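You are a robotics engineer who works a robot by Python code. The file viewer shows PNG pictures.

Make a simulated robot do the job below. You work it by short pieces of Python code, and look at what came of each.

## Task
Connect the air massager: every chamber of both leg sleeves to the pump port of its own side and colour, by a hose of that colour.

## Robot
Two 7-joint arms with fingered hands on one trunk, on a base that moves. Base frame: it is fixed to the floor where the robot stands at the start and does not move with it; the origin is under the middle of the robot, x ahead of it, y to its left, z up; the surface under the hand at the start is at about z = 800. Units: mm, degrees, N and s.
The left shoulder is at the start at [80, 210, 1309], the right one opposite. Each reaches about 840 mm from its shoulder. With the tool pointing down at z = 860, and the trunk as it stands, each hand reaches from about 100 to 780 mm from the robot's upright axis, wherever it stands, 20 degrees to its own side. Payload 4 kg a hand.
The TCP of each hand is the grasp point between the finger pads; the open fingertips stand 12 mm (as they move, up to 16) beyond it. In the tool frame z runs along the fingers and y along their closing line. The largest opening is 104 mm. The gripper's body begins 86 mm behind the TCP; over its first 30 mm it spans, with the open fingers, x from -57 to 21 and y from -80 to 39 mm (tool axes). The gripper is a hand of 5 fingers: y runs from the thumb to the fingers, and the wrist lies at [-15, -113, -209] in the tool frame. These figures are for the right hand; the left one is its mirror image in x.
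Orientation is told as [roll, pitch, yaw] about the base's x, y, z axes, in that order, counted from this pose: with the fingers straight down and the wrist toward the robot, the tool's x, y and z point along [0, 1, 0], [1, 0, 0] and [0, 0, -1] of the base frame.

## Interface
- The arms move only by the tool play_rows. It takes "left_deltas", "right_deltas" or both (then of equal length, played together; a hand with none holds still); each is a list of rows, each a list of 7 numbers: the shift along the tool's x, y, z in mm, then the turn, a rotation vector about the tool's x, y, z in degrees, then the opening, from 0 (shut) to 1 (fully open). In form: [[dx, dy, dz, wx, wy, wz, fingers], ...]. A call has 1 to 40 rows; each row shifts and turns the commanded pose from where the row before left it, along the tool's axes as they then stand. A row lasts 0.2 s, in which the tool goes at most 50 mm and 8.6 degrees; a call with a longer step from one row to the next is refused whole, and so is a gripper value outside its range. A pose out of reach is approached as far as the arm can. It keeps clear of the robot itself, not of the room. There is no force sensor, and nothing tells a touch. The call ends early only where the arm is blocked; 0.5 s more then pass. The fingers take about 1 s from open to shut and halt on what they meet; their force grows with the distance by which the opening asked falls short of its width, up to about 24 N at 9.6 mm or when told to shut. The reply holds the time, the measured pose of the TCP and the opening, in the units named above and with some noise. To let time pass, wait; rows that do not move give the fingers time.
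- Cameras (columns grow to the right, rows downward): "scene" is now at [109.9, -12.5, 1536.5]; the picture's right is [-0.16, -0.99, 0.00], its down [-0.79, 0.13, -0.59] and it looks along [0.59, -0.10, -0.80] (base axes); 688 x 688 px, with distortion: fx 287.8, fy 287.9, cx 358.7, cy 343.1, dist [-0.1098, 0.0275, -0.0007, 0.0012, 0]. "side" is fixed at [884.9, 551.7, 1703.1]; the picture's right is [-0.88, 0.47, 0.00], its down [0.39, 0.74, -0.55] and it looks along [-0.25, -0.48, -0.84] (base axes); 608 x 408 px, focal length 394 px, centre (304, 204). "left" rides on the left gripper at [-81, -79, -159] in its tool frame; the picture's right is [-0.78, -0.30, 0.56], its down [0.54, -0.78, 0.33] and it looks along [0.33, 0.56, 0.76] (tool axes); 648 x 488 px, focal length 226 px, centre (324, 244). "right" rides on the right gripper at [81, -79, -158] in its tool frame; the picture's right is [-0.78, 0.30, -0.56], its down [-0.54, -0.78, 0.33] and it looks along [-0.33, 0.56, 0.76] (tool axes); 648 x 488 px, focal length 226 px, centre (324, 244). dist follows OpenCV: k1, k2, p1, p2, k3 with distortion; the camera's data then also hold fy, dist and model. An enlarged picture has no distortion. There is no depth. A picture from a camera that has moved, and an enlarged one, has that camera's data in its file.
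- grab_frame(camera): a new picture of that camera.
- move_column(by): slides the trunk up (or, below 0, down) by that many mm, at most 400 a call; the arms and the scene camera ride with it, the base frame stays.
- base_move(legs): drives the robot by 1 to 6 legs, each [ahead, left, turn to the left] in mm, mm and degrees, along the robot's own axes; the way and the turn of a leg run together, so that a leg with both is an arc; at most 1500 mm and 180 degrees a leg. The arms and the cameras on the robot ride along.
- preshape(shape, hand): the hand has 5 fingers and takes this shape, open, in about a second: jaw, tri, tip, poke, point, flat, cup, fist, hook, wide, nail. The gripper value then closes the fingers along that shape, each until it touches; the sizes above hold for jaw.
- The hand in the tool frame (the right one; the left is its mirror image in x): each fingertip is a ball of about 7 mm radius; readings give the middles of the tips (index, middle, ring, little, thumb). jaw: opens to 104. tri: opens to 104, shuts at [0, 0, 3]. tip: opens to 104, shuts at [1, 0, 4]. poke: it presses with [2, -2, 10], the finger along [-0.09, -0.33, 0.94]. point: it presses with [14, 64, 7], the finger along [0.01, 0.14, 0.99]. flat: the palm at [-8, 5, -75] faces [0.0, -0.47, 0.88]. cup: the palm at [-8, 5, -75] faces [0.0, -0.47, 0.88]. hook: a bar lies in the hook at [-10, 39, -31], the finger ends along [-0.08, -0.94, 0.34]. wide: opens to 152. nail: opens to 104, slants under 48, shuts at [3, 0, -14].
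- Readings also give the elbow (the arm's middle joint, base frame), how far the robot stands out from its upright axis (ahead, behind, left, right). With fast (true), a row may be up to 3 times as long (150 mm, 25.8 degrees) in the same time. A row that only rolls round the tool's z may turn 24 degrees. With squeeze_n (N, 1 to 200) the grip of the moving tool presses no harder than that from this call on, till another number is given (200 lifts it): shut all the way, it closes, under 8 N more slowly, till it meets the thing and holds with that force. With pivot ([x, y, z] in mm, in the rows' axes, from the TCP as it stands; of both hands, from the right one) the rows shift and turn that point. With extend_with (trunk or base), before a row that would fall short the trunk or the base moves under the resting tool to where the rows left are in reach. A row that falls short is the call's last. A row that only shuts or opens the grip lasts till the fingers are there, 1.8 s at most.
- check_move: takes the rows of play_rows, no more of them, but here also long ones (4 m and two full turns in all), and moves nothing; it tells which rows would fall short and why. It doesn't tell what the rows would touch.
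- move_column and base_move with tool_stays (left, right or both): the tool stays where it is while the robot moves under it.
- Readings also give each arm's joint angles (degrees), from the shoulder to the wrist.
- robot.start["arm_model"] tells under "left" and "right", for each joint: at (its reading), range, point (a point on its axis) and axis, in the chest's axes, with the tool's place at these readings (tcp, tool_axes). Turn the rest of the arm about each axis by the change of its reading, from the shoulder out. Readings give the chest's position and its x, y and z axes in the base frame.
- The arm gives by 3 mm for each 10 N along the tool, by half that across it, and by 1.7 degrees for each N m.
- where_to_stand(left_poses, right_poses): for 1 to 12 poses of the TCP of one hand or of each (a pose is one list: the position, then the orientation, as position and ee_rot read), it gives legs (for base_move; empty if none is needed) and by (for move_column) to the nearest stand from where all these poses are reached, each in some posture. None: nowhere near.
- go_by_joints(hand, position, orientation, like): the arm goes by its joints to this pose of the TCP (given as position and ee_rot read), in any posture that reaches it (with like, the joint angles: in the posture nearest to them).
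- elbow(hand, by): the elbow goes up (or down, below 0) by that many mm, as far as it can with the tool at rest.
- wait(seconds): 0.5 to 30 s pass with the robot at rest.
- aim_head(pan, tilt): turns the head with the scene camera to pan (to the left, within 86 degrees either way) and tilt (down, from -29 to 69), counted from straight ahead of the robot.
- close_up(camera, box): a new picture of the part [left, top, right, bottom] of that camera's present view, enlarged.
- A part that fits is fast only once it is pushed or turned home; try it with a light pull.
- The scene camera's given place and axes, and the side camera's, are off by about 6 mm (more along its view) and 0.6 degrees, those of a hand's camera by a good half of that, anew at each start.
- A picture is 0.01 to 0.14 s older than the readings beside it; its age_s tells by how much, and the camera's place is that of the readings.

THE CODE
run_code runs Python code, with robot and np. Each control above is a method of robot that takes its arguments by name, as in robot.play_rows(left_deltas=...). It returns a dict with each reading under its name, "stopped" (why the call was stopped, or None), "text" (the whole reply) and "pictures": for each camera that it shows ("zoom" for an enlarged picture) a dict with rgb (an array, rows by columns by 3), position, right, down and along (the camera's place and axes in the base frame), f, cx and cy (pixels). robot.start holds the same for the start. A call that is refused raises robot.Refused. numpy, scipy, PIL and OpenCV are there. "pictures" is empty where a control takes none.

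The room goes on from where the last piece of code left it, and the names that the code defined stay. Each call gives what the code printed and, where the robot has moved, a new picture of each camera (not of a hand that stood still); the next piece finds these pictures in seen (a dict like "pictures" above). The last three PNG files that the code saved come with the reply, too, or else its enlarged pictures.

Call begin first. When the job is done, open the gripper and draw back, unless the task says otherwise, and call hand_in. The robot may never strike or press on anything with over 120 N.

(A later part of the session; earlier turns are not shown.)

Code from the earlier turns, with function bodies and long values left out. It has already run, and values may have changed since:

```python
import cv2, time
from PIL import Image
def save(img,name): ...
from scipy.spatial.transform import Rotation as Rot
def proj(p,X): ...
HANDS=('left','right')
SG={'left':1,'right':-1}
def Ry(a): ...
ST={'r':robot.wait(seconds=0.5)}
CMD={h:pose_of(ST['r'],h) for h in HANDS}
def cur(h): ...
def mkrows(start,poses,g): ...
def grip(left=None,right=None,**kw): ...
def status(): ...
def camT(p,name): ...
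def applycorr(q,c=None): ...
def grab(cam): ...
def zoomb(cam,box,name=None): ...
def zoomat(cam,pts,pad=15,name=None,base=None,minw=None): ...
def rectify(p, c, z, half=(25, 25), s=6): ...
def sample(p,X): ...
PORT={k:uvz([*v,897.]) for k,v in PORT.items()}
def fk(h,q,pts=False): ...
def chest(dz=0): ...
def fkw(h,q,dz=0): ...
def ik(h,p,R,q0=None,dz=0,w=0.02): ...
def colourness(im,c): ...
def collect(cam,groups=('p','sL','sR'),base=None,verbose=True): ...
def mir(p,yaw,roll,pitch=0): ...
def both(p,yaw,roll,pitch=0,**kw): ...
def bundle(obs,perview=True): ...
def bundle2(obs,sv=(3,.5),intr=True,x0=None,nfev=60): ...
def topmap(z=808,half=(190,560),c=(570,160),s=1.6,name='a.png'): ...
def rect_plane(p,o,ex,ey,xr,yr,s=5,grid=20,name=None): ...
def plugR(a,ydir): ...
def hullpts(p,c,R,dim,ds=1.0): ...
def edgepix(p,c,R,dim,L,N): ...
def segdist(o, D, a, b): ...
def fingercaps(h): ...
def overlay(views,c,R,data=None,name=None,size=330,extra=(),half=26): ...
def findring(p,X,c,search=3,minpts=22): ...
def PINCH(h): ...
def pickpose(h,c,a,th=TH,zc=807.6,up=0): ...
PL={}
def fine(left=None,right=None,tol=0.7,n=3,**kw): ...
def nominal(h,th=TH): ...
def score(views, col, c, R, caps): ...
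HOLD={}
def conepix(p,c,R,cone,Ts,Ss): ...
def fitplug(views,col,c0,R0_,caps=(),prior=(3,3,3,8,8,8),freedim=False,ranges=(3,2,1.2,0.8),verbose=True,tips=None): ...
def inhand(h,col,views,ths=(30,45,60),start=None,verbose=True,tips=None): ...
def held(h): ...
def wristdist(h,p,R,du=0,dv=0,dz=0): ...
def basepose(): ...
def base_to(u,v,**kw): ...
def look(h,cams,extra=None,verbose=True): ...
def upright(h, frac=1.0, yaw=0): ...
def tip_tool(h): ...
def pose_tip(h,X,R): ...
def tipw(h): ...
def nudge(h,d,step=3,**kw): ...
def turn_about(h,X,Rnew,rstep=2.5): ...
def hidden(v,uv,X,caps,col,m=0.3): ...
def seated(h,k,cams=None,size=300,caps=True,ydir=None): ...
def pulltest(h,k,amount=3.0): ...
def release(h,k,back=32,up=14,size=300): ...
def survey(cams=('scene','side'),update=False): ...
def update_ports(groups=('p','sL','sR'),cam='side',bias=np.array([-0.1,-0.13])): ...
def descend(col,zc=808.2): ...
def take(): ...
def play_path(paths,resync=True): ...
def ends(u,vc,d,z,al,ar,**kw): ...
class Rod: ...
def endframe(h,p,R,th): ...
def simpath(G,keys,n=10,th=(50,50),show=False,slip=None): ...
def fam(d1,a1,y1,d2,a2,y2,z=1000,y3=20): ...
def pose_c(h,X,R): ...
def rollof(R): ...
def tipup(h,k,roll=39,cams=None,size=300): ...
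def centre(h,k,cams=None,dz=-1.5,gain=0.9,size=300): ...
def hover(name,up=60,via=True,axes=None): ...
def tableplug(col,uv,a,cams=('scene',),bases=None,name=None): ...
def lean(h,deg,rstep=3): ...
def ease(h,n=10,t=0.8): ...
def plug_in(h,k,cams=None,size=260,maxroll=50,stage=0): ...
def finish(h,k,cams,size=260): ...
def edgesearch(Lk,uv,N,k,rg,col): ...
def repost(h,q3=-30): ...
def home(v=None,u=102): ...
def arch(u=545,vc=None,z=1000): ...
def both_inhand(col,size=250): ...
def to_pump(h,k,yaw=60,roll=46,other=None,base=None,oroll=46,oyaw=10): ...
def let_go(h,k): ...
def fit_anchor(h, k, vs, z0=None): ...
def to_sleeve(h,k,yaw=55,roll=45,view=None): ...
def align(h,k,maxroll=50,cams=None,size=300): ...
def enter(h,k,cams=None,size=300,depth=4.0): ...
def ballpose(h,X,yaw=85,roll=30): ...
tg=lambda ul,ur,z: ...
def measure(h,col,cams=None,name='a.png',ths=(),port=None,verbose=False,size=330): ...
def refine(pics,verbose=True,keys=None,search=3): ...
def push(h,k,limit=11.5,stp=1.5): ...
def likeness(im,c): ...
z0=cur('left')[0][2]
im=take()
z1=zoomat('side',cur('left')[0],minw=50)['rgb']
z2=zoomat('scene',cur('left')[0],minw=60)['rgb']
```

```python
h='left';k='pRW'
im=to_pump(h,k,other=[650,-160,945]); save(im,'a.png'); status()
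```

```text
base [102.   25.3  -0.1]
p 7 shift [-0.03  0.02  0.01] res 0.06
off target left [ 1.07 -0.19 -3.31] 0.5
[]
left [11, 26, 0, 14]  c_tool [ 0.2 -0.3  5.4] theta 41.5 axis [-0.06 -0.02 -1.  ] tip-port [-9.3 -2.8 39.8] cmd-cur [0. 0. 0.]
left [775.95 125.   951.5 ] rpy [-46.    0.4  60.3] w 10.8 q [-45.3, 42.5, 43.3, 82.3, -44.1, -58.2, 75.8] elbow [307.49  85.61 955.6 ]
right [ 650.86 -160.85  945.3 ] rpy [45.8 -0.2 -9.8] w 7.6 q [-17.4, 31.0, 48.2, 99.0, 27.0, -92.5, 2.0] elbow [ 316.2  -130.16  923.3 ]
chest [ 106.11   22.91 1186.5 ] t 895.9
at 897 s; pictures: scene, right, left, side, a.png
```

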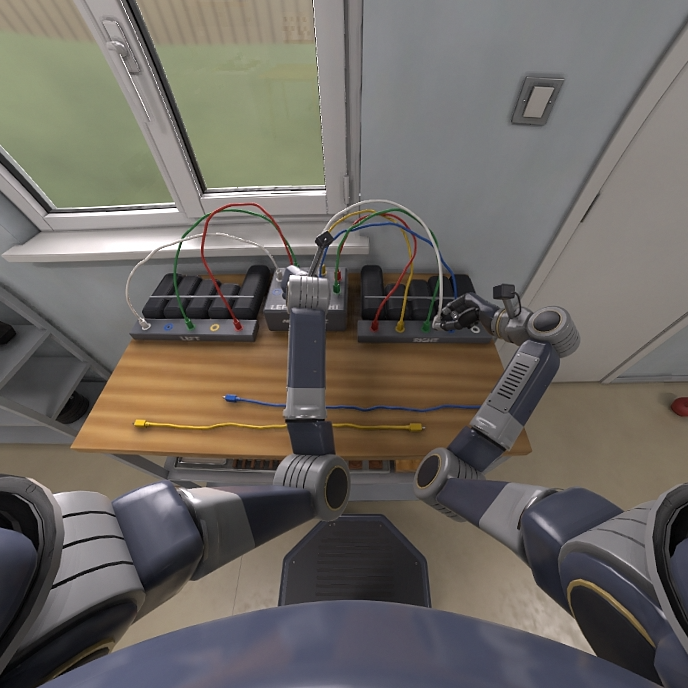

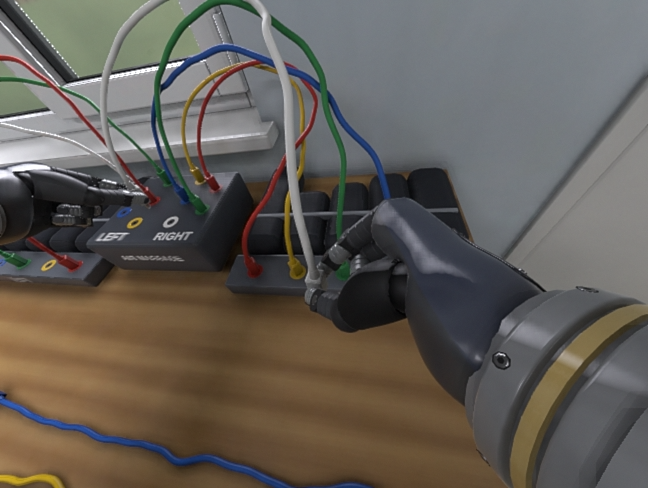

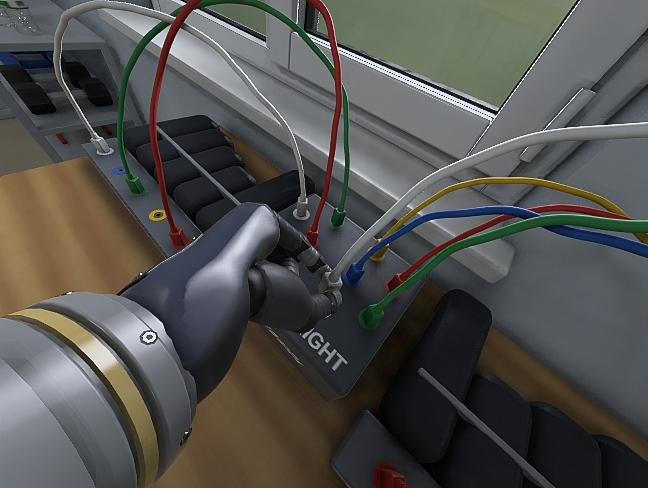

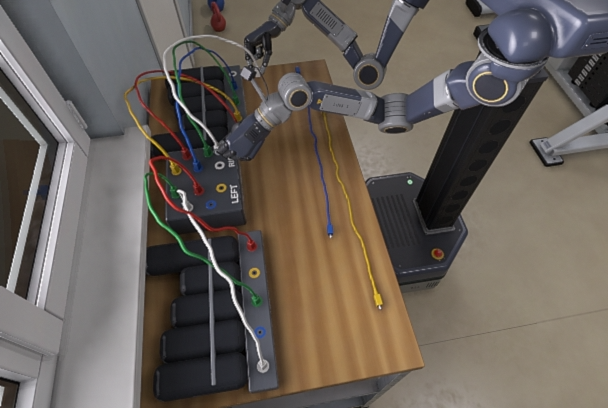

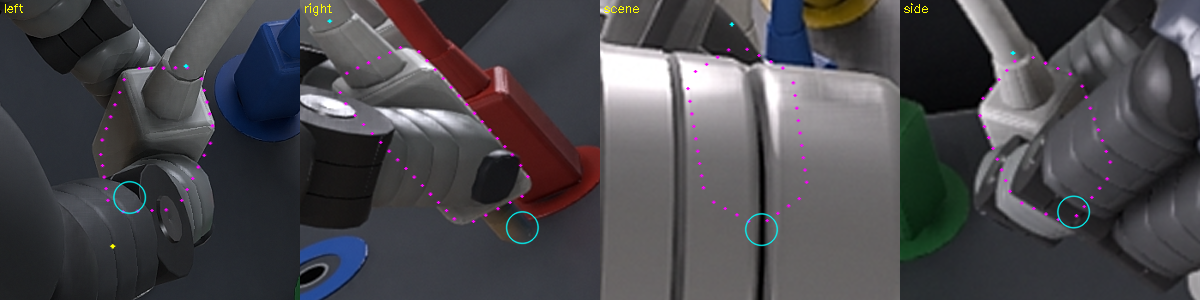

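```python
cams=('left','right','side')
im=align(h,k,50,cams,380); save(im[380:],'a.png')
```

```text
hand [-48.45  -2.3   60.34]
left [9, 28, 13]  c_tool [-0.4  0.2  5.2] theta 43.9 axis [ 0.06  0.04 -1.  ] tip-port [ 0.7  0.9 10.2] cmd-cur [0. 0. 0.]
left [11, 28, 13]  c_tool [0.3 0.1 5. ] theta 45.7 axis [ 0.07 -0.02 -1.  ] tip-port [ 0.2 -1.8  4. ] cmd-cur [-0.4  0.9 -1.6]
left [11, 38, 14]  c_tool [-0.7 -0.2  7. ] theta 45.7 axis [ 0.07 -0.02 -1.  ] tip-port [ 0.4 -0.4  1.8] cmd-cur [ 1.  -0.8 -1.3]
at 904 s; pictures: scene, left, side, a.png
```

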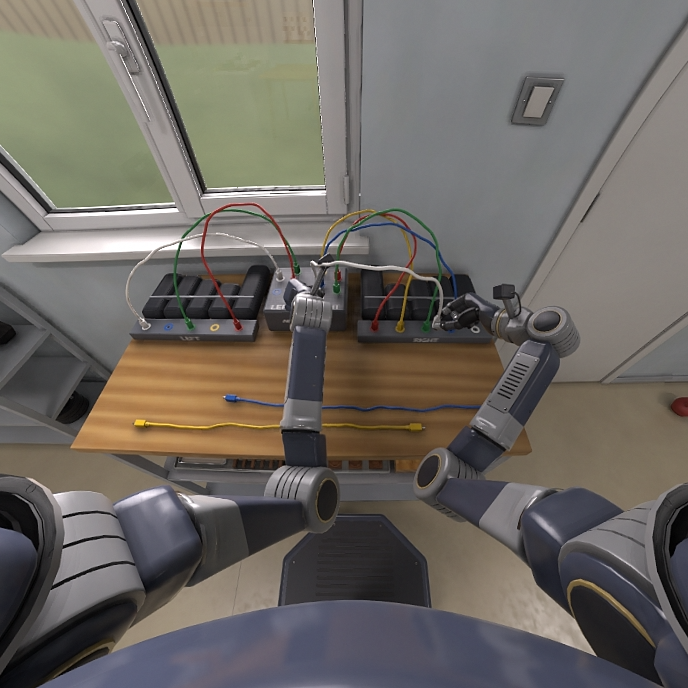

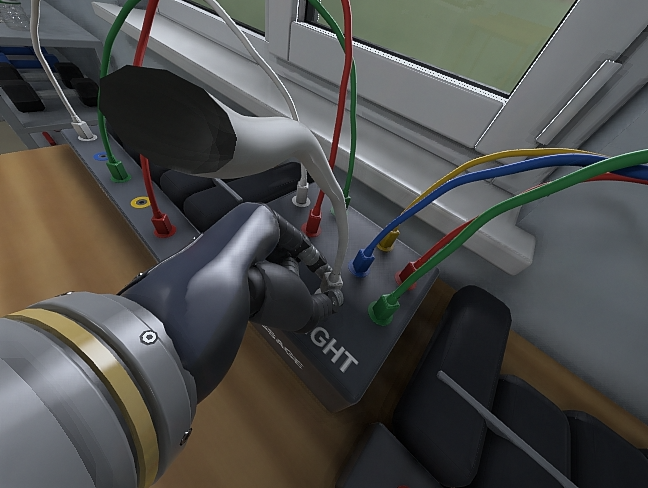

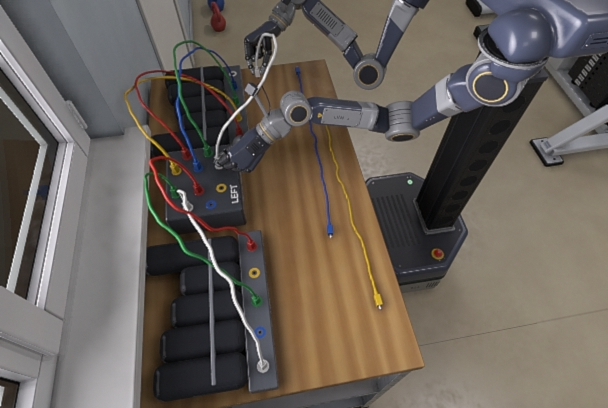

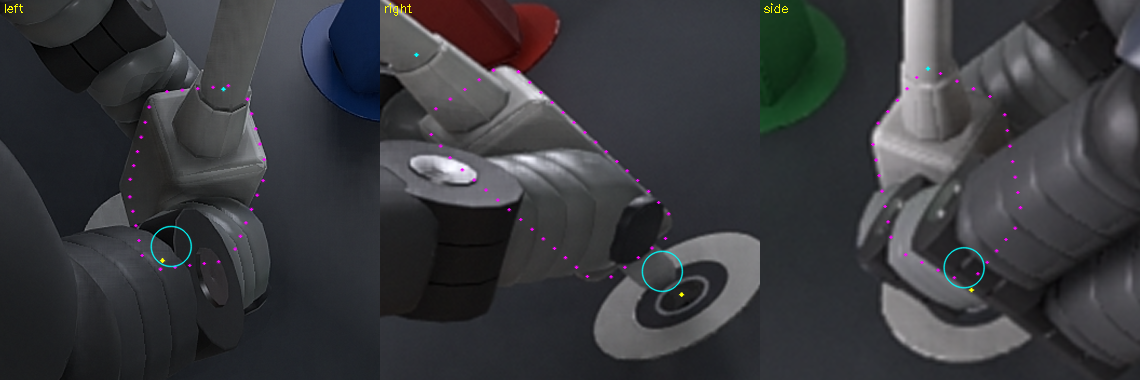

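```python
ok=plug_in(h,k,cams,stage=1); print(ok)
```

```text
anchored [('left', 6, 12), ('right', 33, 36), ('side', 12, 15)] tip-port [ 0.28 -0.19 -3.33] axis [ 0.06 -0.04 -1.  ]
left [9, 37, 11] (anchored) c_tool [-3.  -0.2  5.4] theta 46.0 axis [ 0.06 -0.04 -1.  ] tip-port [ 0.3 -0.2 -3.3] cmd-cur [ 1.1 -1.6 -0.9]
left [13, 24, 10]  c_tool [-1.6 -0.6  5.2] theta 44.6 axis [-0.02 -0.14 -0.99] tip-port [-0.6 -4.5 -3.5] cmd-cur [ 0.1 -0.3 -3. ]
not in the hole
False
at 907 s; pictures: scene, left, side, a.png
```

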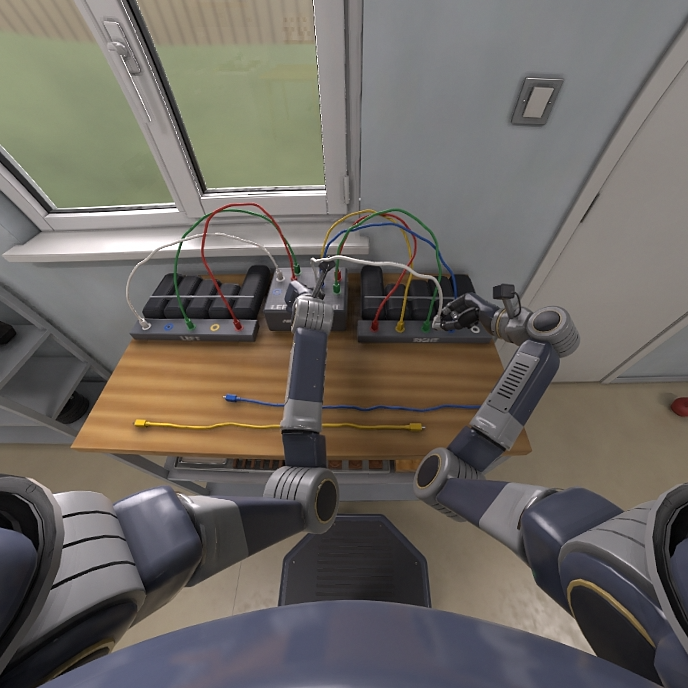

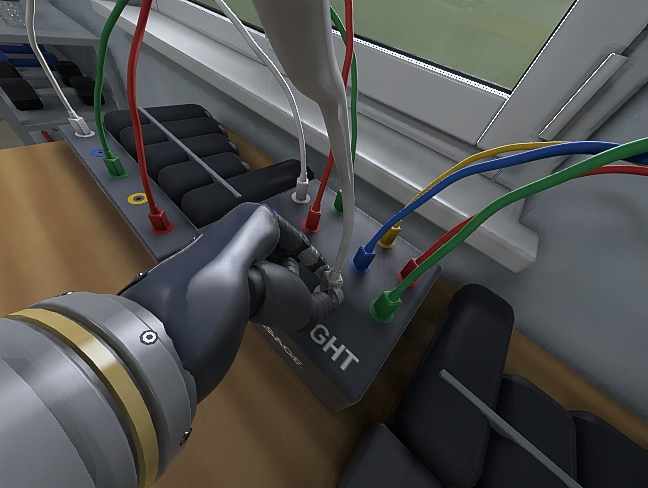

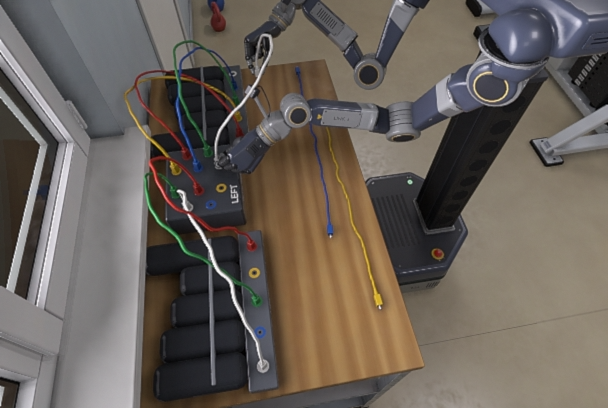

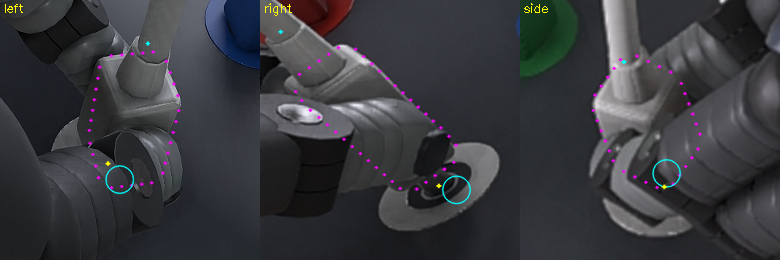

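```python
vs=look(h,cams,verbose=False); c,R,s=fit_anchor(h,k,vs,z0=(-3.5,-5)); p,Rt=cur(h); HOLD[h]=(Rt.T@(c-p),Rt.T@R)
im=overlay(vs,c,R,name='a.png',size=480,extra=[PORT[k]]); print(tipw(h)-PORT[k],R[:,0],CMD[h][0]-p)
```

```text
anchored [('left', 7, 13), ('right', 16, 24), ('side', 15, 15)] tip-port [ 0.07 -0.06 -3.78] axis [ 0.01 -0.01 -1.  ]
[ 0.07 -0.06 -3.78] [ 0.01 -0.01 -1.  ] [ 0.13 -0.29 -3.03]
at 907 s; pictures: a.png
```

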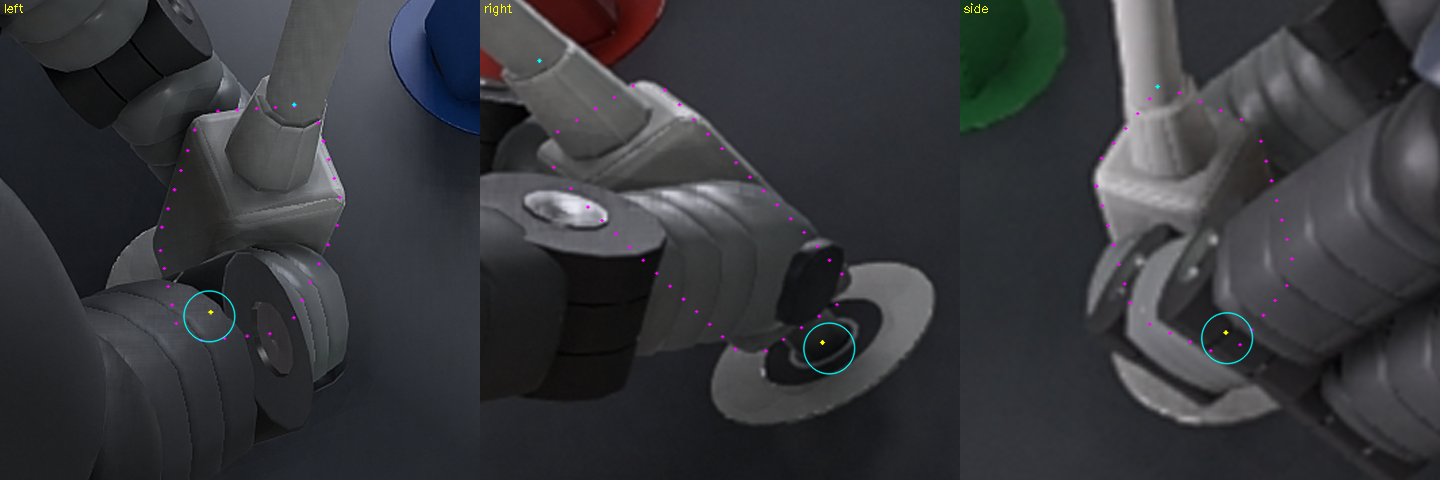

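```python
def anch(h,k,cams,z0=(-3.5,-5),size=300):
    vs=look(h,cams,verbose=False); c,R,s=fit_anchor(h,k,vs,z0=z0); p,Rt=cur(h); HOLD[h]=(Rt.T@(c-p),Rt.T@R)
    print('cmd-cur',CMD[h][0]-p); return overlay(vs,c,R,size=size,extra=[PORT[k]])
def finish2(h,k,cams,size=300):
    ims=[]
    while rollof(CMD[h][1])>43:
        c,R=held(h); Rt=CMD[h][1]; ex=min(8,rollof(Rt)-40)
        turn_about(h,c+(CMD[h][0]-cur(h)[0]),Rot.from_rotvec(Rt[:,1]*np.radians(ex*SG[h])).as_matrix()@Rt)
        p,Rt=cur(h); HOLD[h]=(Rt.T@(c-p),Rt.T@R)
        if (CMD[h][0]-cur(h)[0])[2]>-2: nudge(h,[0,0,-1.2])
    ims.append(anch(h,k,cams,size=size)); d=tipw(h)-PORT[k]; ok=False
    if d[2]<-3.3:
        c,R=held(h); off=PORT[k]-c; off[2]=0
        if np.linalg.norm(off)>.8: nudge(h,off*.7,step=1)
        push(h,k); ims.append(seated(h,k,cams=cams,size=size)); ok=(tipw(h)-PORT[k])[2]<-9
    save(np.concatenate(ims,0),'a.png'); return ok
ok=finish2(h,k,cams); print(ok)
```

```text
anchored [('left', 6, 13), ('right', 11, 22), ('side', 14, 14)] tip-port [ 0.   -0.02 -4.51] axis [-0.02  0.01 -1.  ]
cmd-cur [-1.34 -1.49 -2.46]
need 5.5 e0 -2.5 [(0.2, -3.8), (1.9, -3.6), (2.2, -4.8), (0.9, -7.6), (2.8, -7.2), (3.0, -8.5), (6.2, -6.8), (6.5, -8.0), (6.8, -9.2), (7.1, -10.4), (7.2, -11.8)]
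pRW [('left', 12, 14), ('right', 30, 31), ('side', 11, 11)] tip-port [  0.62  -1.63 -10.63] tilt 1.9 cur z 899.2 cmd-cur [ -0.09   0.18 -11.76]
True
at 917 s; pictures: scene, left, side, a.png
```

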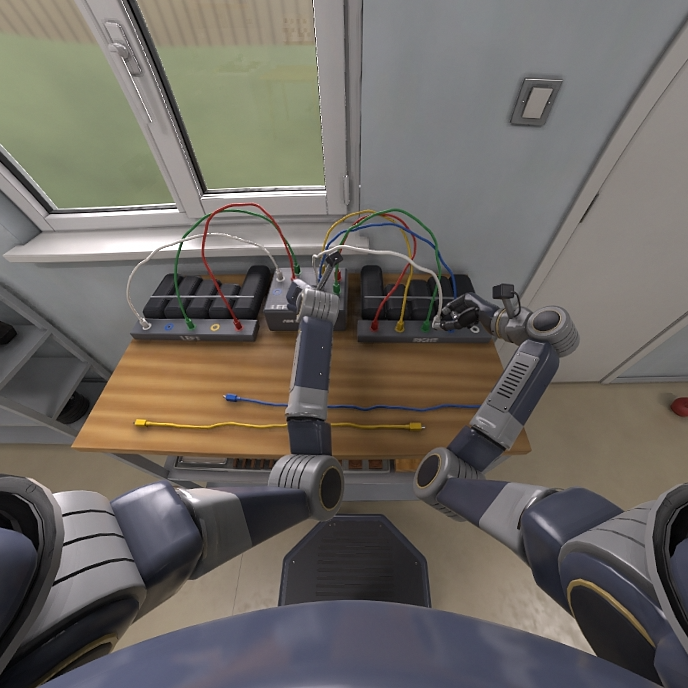

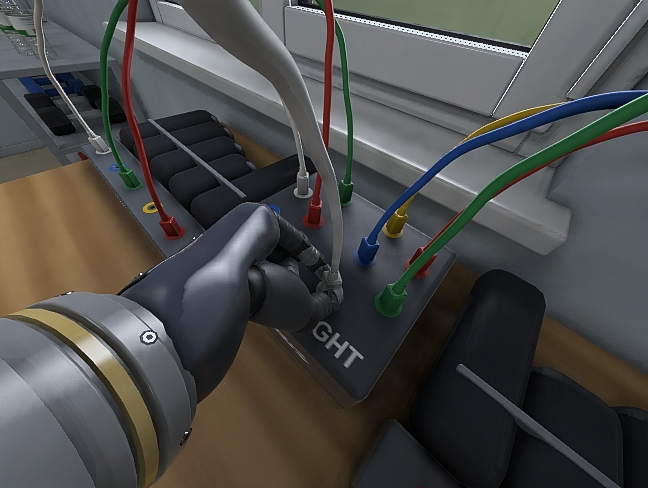

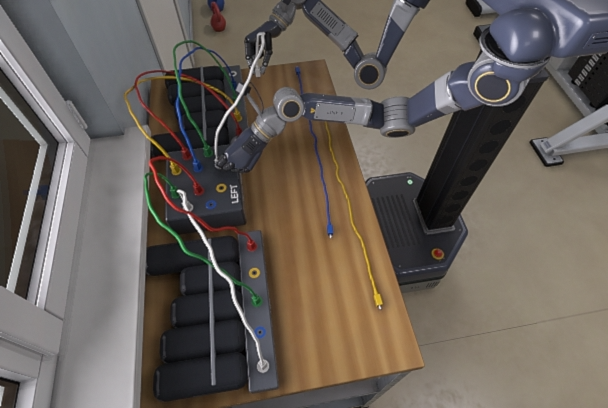

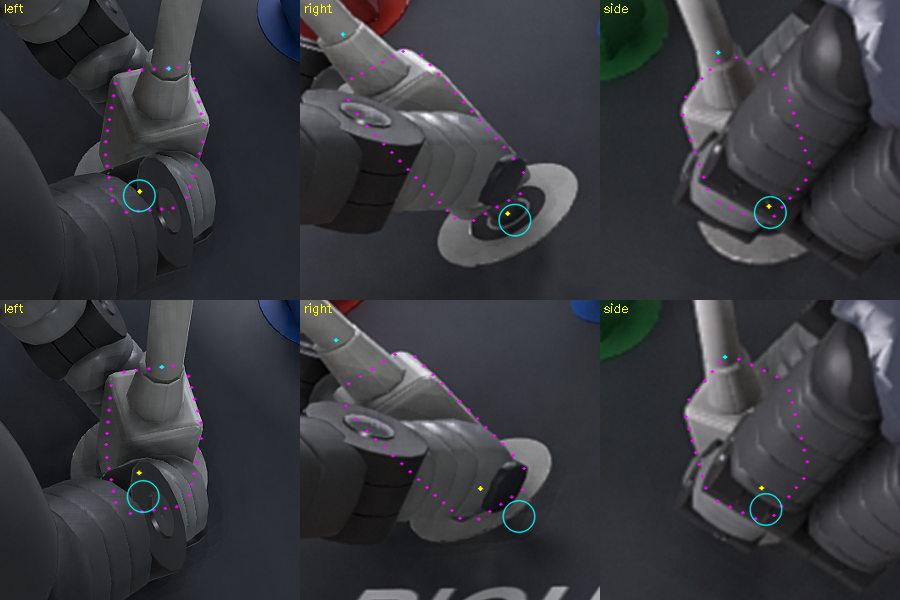

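```python
let_go(h,k); a=np.array(Image.open('a.png')); save(a[-260:],'b.png')
h='right';k='sRW'
im=to_sleeve(h,k,yaw=45,view=[640,-60,900]); save(im,'a.png'); status()
```

```text
pull: hand rose 2.0 cmd-cur [-0.66 -1.27  2.5 ]
pRW [('right', 46, 50), ('scene', 8, 10), ('side', 28, 28)] tip-port [  0.11  -0.72 -10.22] tilt 1.6 cur z 916.0 cmd-cur [0. 0. 0.]
sR too few rings 1
right [21, 13, 12, 18]  c_tool [-1.6  1.5  4.4] theta 40.9 axis [-0.05 -0.05 -1.  ] tip-port [-7.5  0.7 34.8] cmd-cur [0. 0. 0.]
left [640.64 -61.44 899.7 ] rpy [-44.8   0.1  -0.1] w 26.8 q [-49.9, 27.4, 38.5, 89.7, 13.9, -64.6, 22.3] elbow [256.65 132.07 913.4 ]
right [ 722.32 -304.07  890.9 ] rpy [ 45.2   0.1 -44.6] w 6.7 q [-14.0, 33.2, 54.8, 87.1, 10.7, -64.3, 12.8] elbow [ 329.66 -135.99  930.2 ]
chest [ 105.98   21.71 1187.2 ] t 933.3
at 934 s; pictures: scene, right, left, side, b.png, a.png
```

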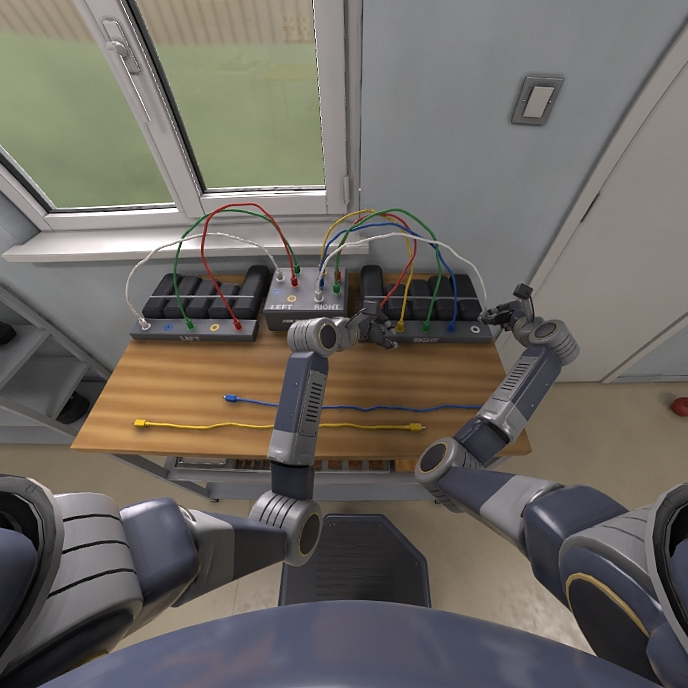

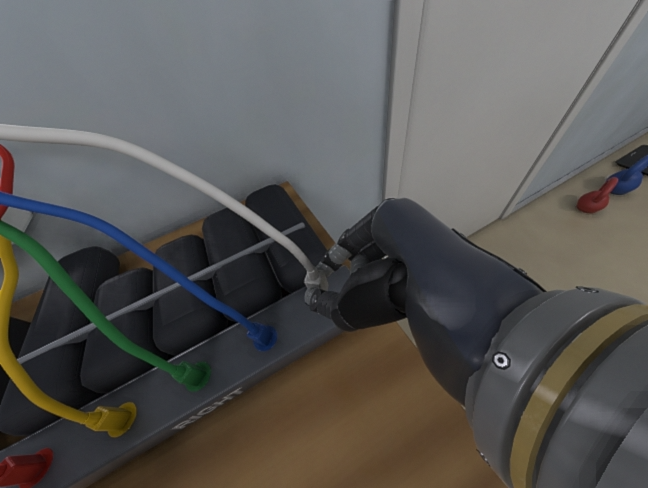

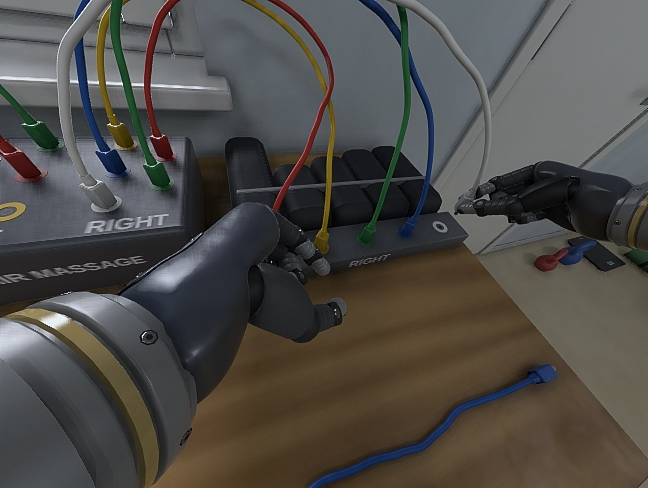

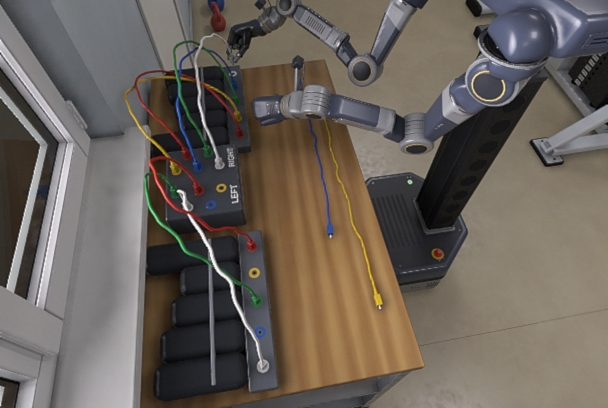

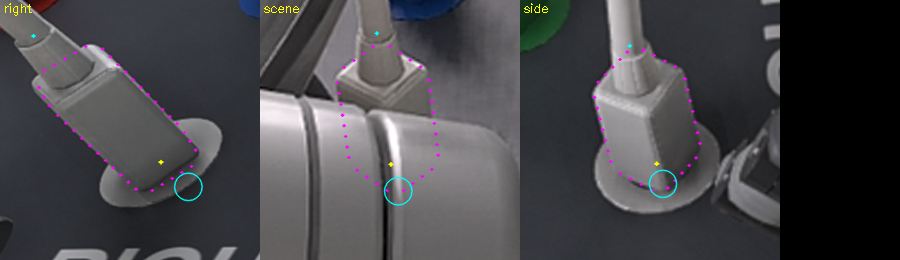

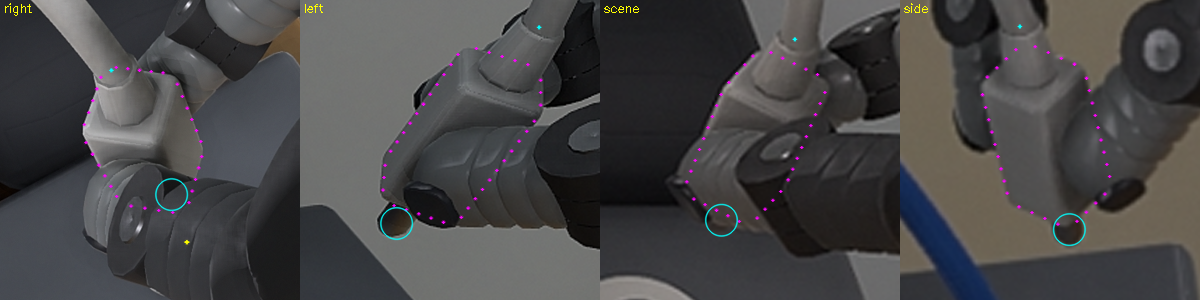

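```python
ims=[]
for cam in ('left','scene','side'):
    z=zoomat(cam,PORT[k],minw=40); im=z['rgb'].copy(); 
    ring=np.array([PORT[k]+[14*np.cos(a),14*np.sin(a),0] for a in np.linspace(0,6.28,24)]+[PORT[k]])
    for uv in proj(z,ring): cv2.circle(im,(int(round(uv[0])),int(round(uv[1]))),2,(255,0,255),-1)
    ims.append(cv2.resize(im,(int(im.shape[1]*400/im.shape[0]),400)))
save(np.concatenate(ims,1),'a.png')
```

```text
at 934 s; pictures: a.png
```

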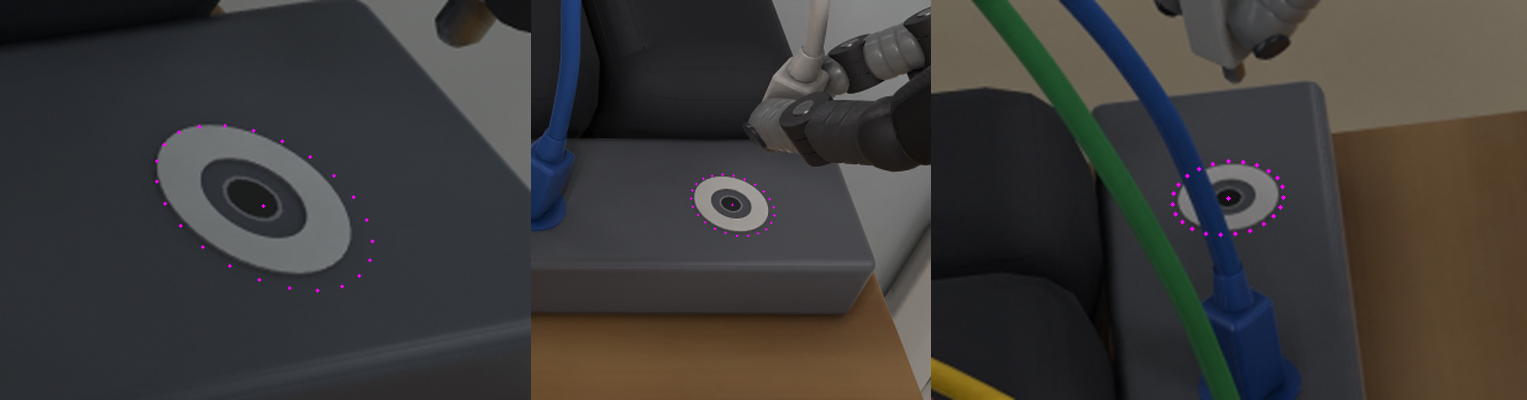

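```python
cams=('right','left','scene','side')
im=align(h,k,50,cams,340); save(im[340:],'a.png')
```

```text
hand [ 49.07   0.05 -44.59]
right [19, 5, 12, 10]  c_tool [-1.4  0.9  4.3] theta 41.8 axis [ 0.01  0.02 -1.  ] tip-port [ 1.9 -0.2  8.9] cmd-cur [0. 0. 0.]
right [19, 6, 17, 8]  c_tool [0.6 1.2 3.2] theta 41.8 axis [-0.    0.03 -1.  ] tip-port [-0.3  0.   3.3] cmd-cur [1.  0.3 1.7]
at 936 s; pictures: scene, right, side, a.png
```

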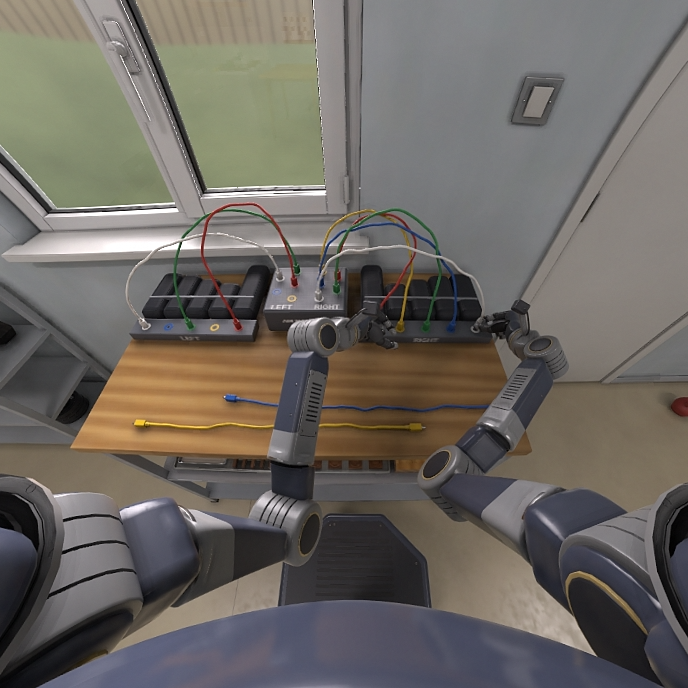

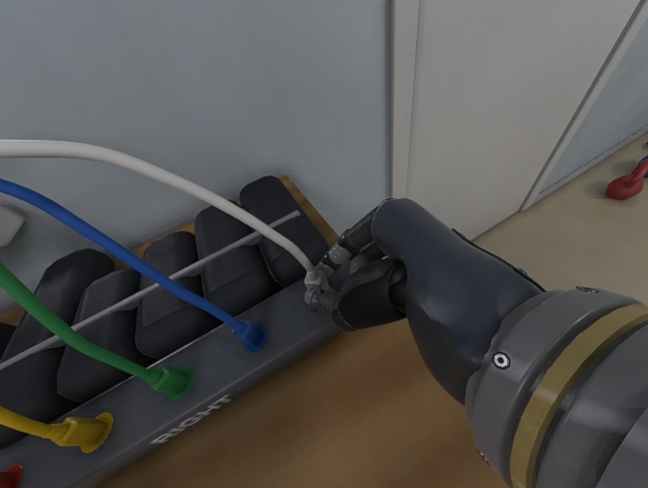

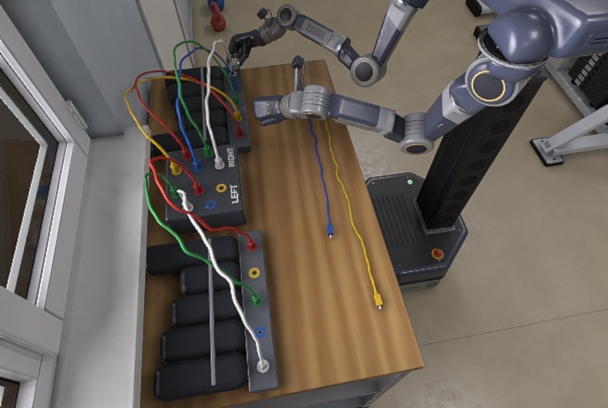

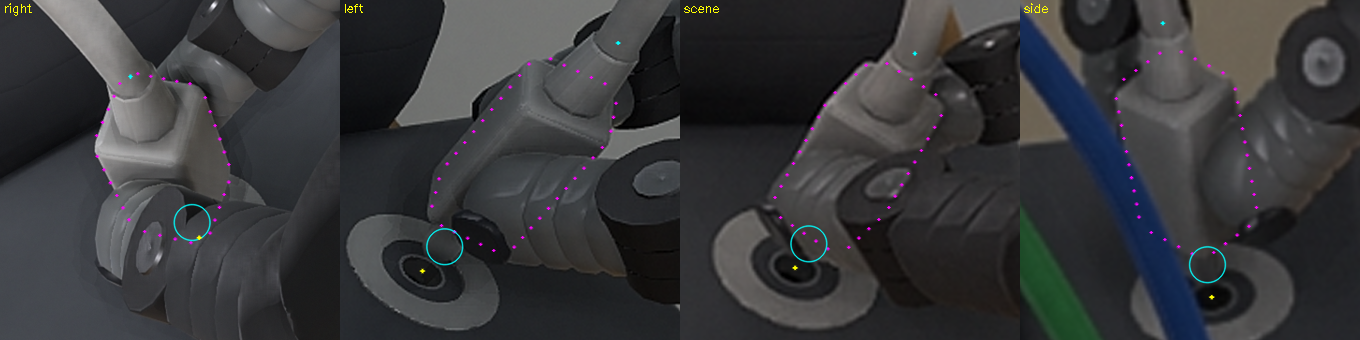

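```python
im=enter(h,k,cams,340,depth=6.0); im2=anch(h,k,cams,size=340); save(np.concatenate([im,im2],0),'a.png')
```

```text
right [19, 9, 14, 8]  c_tool [-0.1  1.5  3.7] theta 42.4 axis [-0.04  0.09 -1.  ] tip-port [-0.2  0.3 -4.5] cmd-cur [ 0.4  1.1 -4.3]
anchored [('right', 16, 19), ('left', 4, 5), ('scene', 16, 16), ('side', 9, 11)] tip-port [-0.08  0.27 -4.65] axis [-0.03  0.08 -1.  ]
cmd-cur [ 0.41  1.07 -4.26]
at 940 s; pictures: scene, right, side, a.png
```

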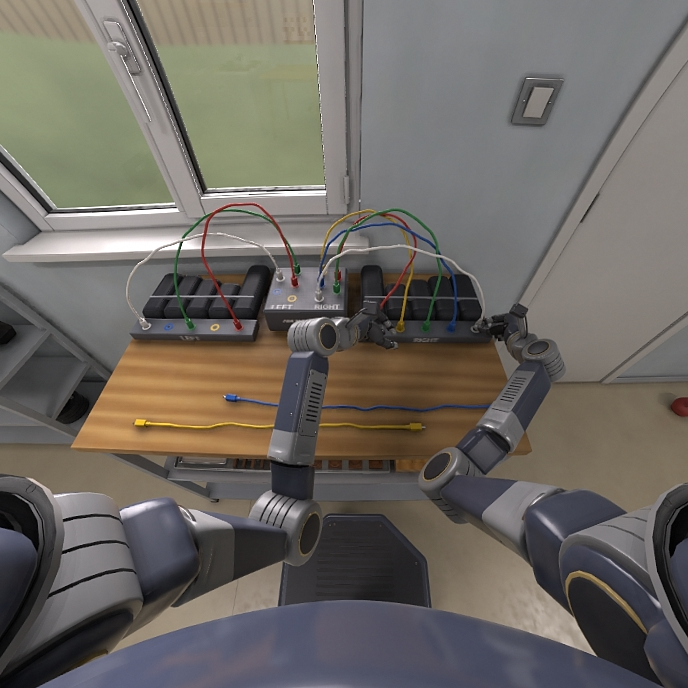

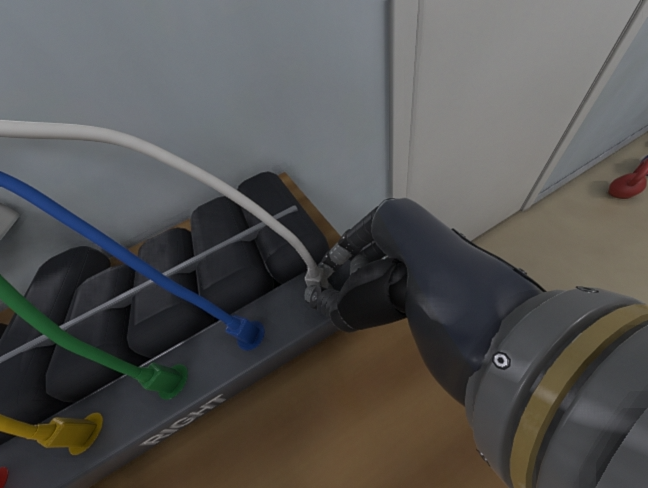

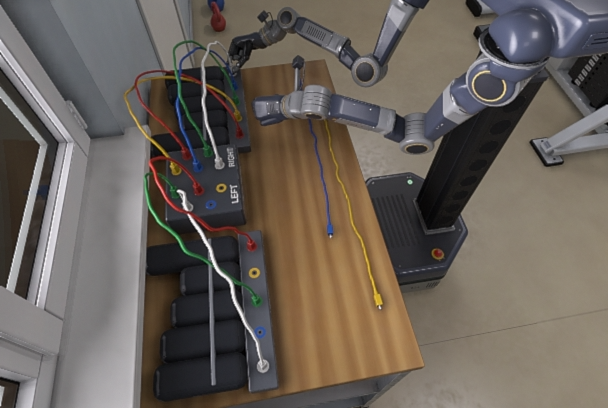

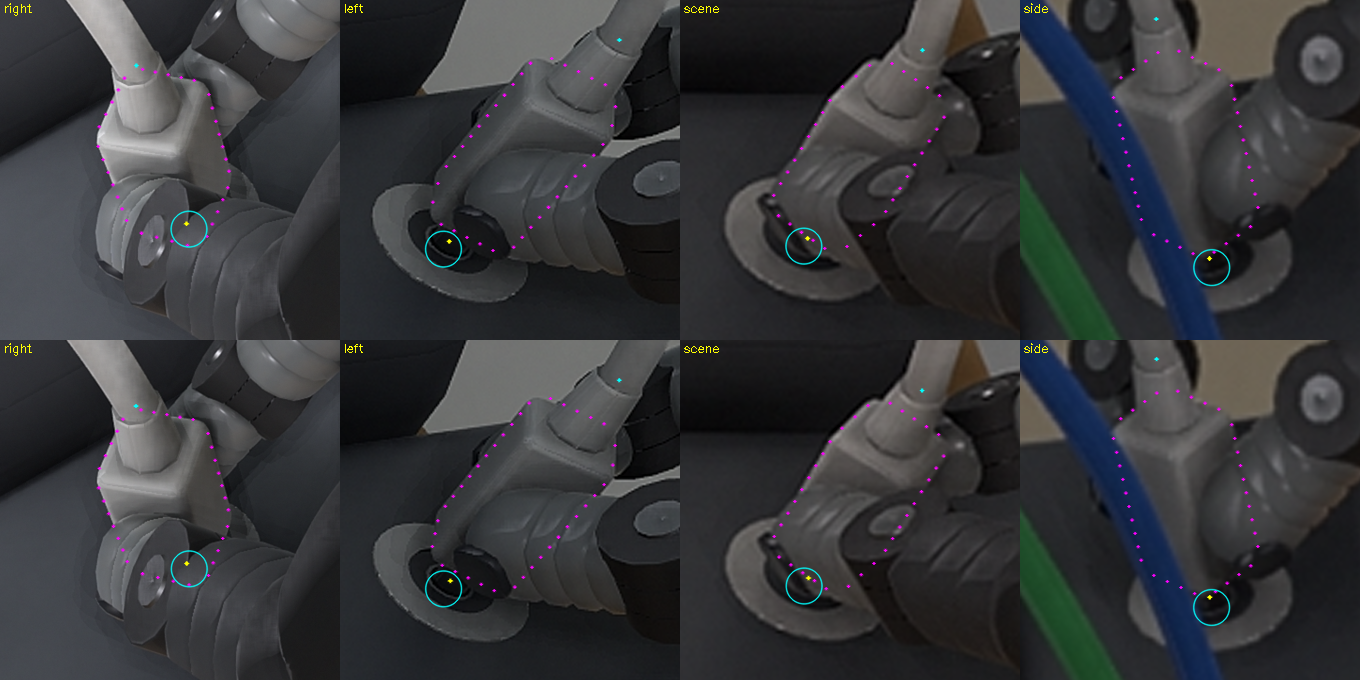

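```python
c,R=held(h); off=PORT[k]-c; off[2]=0; nudge(h,off*.8,step=1)
ok=finish2(h,k,cams,size=260); print(ok)
if ok: let_go(h,k)
```

```text
anchored [('right', 15, 15), ('left', 5, 6), ('scene', 14, 14), ('side', 3, 3)] tip-port [-0.07  0.08 -5.13] axis [-0.03  0.02 -1.  ]
cmd-cur [ 0.53 -0.53 -3.69]
need 4.9 e0 -3.7 [(0.3, -4.9), (0.7, -6.0), (1.1, -7.1), (3.9, -5.8), (4.9, -6.3), (5.3, -7.4), (4.9, -9.3), (5.1, -10.6), (5.3, -11.9)]
sRW [('right', 11, 14), ('left', 10, 10), ('scene', 16, 16), ('side', 0, 0)] tip-port [-1.01  3.07 -9.82] tilt 4.4 cur z 844.4 cmd-cur [  0.16   0.3  -11.89]
True
pull: hand rose 2.4 cmd-cur [ 2.12 -0.97  2.1 ]
sRW [('left', 19, 23), ('scene', 18, 22), ('side', 25, 25)] tip-port [-1.96  4.3  -8.59] tilt 3.4 cur z 862.1 cmd-cur [0. 0. 0.]
at 952 s; pictures: scene, right, side, a.png
```

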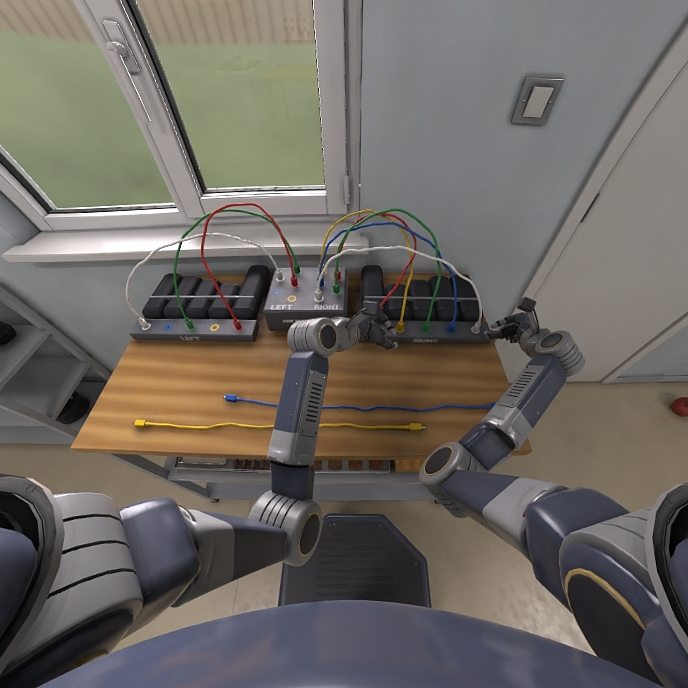

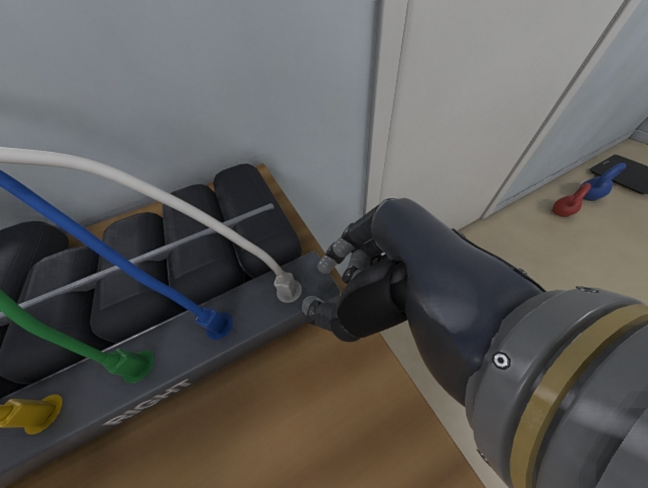

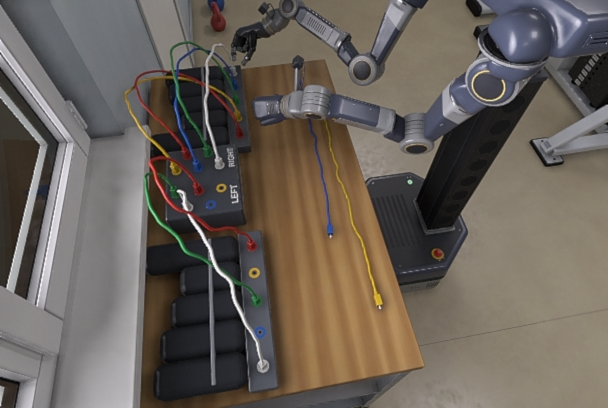

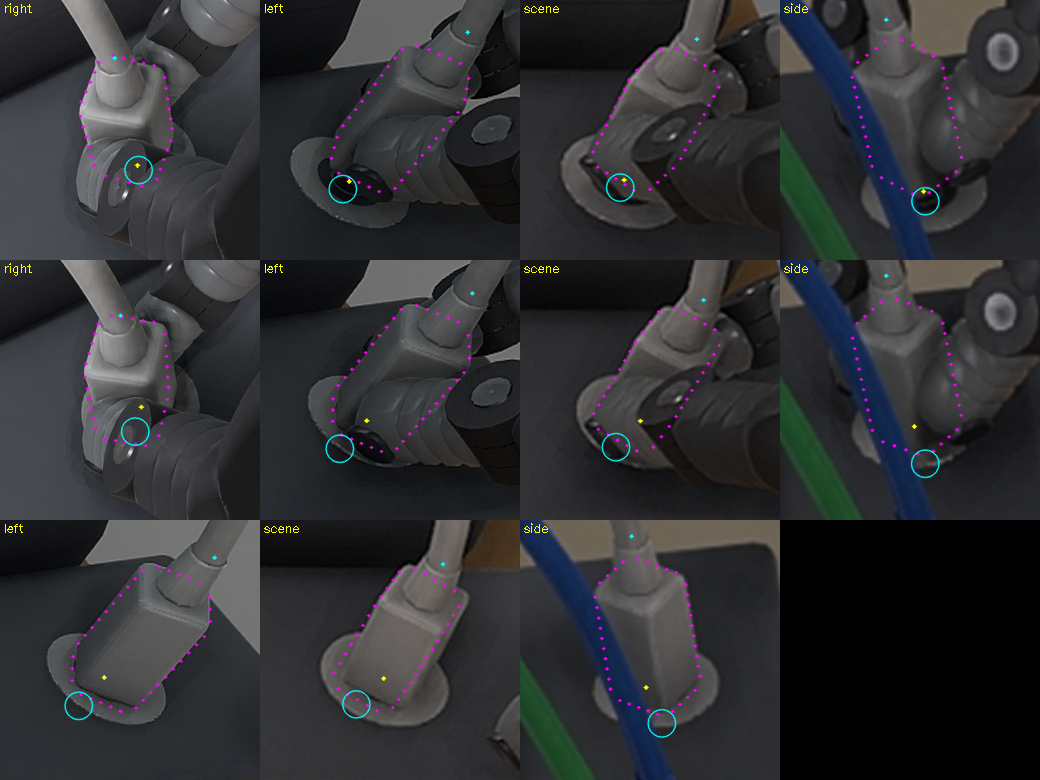

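```python
home(5,u=80); topmap(name='b.png')
im=hover('BA',axes={'left':[0.1,1,0],'right':[0.1,-1,0]}); grip(left=.18,right=.18); im2=descend('B'); save(im2,'a.png'); print({h:PL[h][0].round(1) for h in HANDS})
```

```text
off target right [-2.69 -0.78 -1.8 ] 0.0
[]
off target right [1.22 2.42 2.8 ] 0.4
[]
base [84.5  5.5  0.2]
plug B [527.18 323.85 806.42] [0.1  0.99 0.01] [('left', 55, 56)]
plug B [ 510.88 -311.82  805.35] [ 0.01 -1.   -0.01] [('right', 61, 61)]
Traceback (most recent call last):
  File "code47", line 22, in descend
    c,R,vs=tableplug(col,PL[h][0],PL[h][1][:,0],cams=(h,)); PL[h]=(c,R)
           ~~~~~~~~~^^^^^^^^^^^^^^^^^^^^^^^^^^^^^^^^^^^^^^
  File "code64", line 5, in tableplug
    c,R,d=fitplug(vs,col,c0+[*off,0],plugR([a[0],a[1],0],[1,0,0]),prior=(4,4,.3,1,1,8),ranges=(4,3,2,1.2,.8),verbose=False); s=sum(x[1] for x in d)
          ~~~~~~~^^^^^^^^^^^^^^^^^^^^^^^^^^^^^^^^^^^^^^^^^^^^^^^^^^^^^^^^^^^^^^^^^^^^^^^^^^^^^^^^^^^^^^^^^^^^^^^^^^^^^^^^^^
  File "code25", line 30, in fitplug
    L,N=hullpts(v,c,R,dim); uv,k,X=edgepix(v,c,R,dim,L,N); E,ok=edgesearch(v['L'+col],uv,N,k,rg,col)
                                   ~~~~~~~^^^^^^^^^^^^^^^
  File "code18", line 24, in edgepix
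    X=c+(L*(dim[:3]-dim[3]))@R.T; d=X-p['position']; z=d@p['along']; uv=proj(p,X)
         ~^^~~~~~~~~~~~~~~~
ValueError: operands could not be broadcast together with shapes (0,) (3,)
at 972 s; pictures: scene, right, left, side, b.png
```

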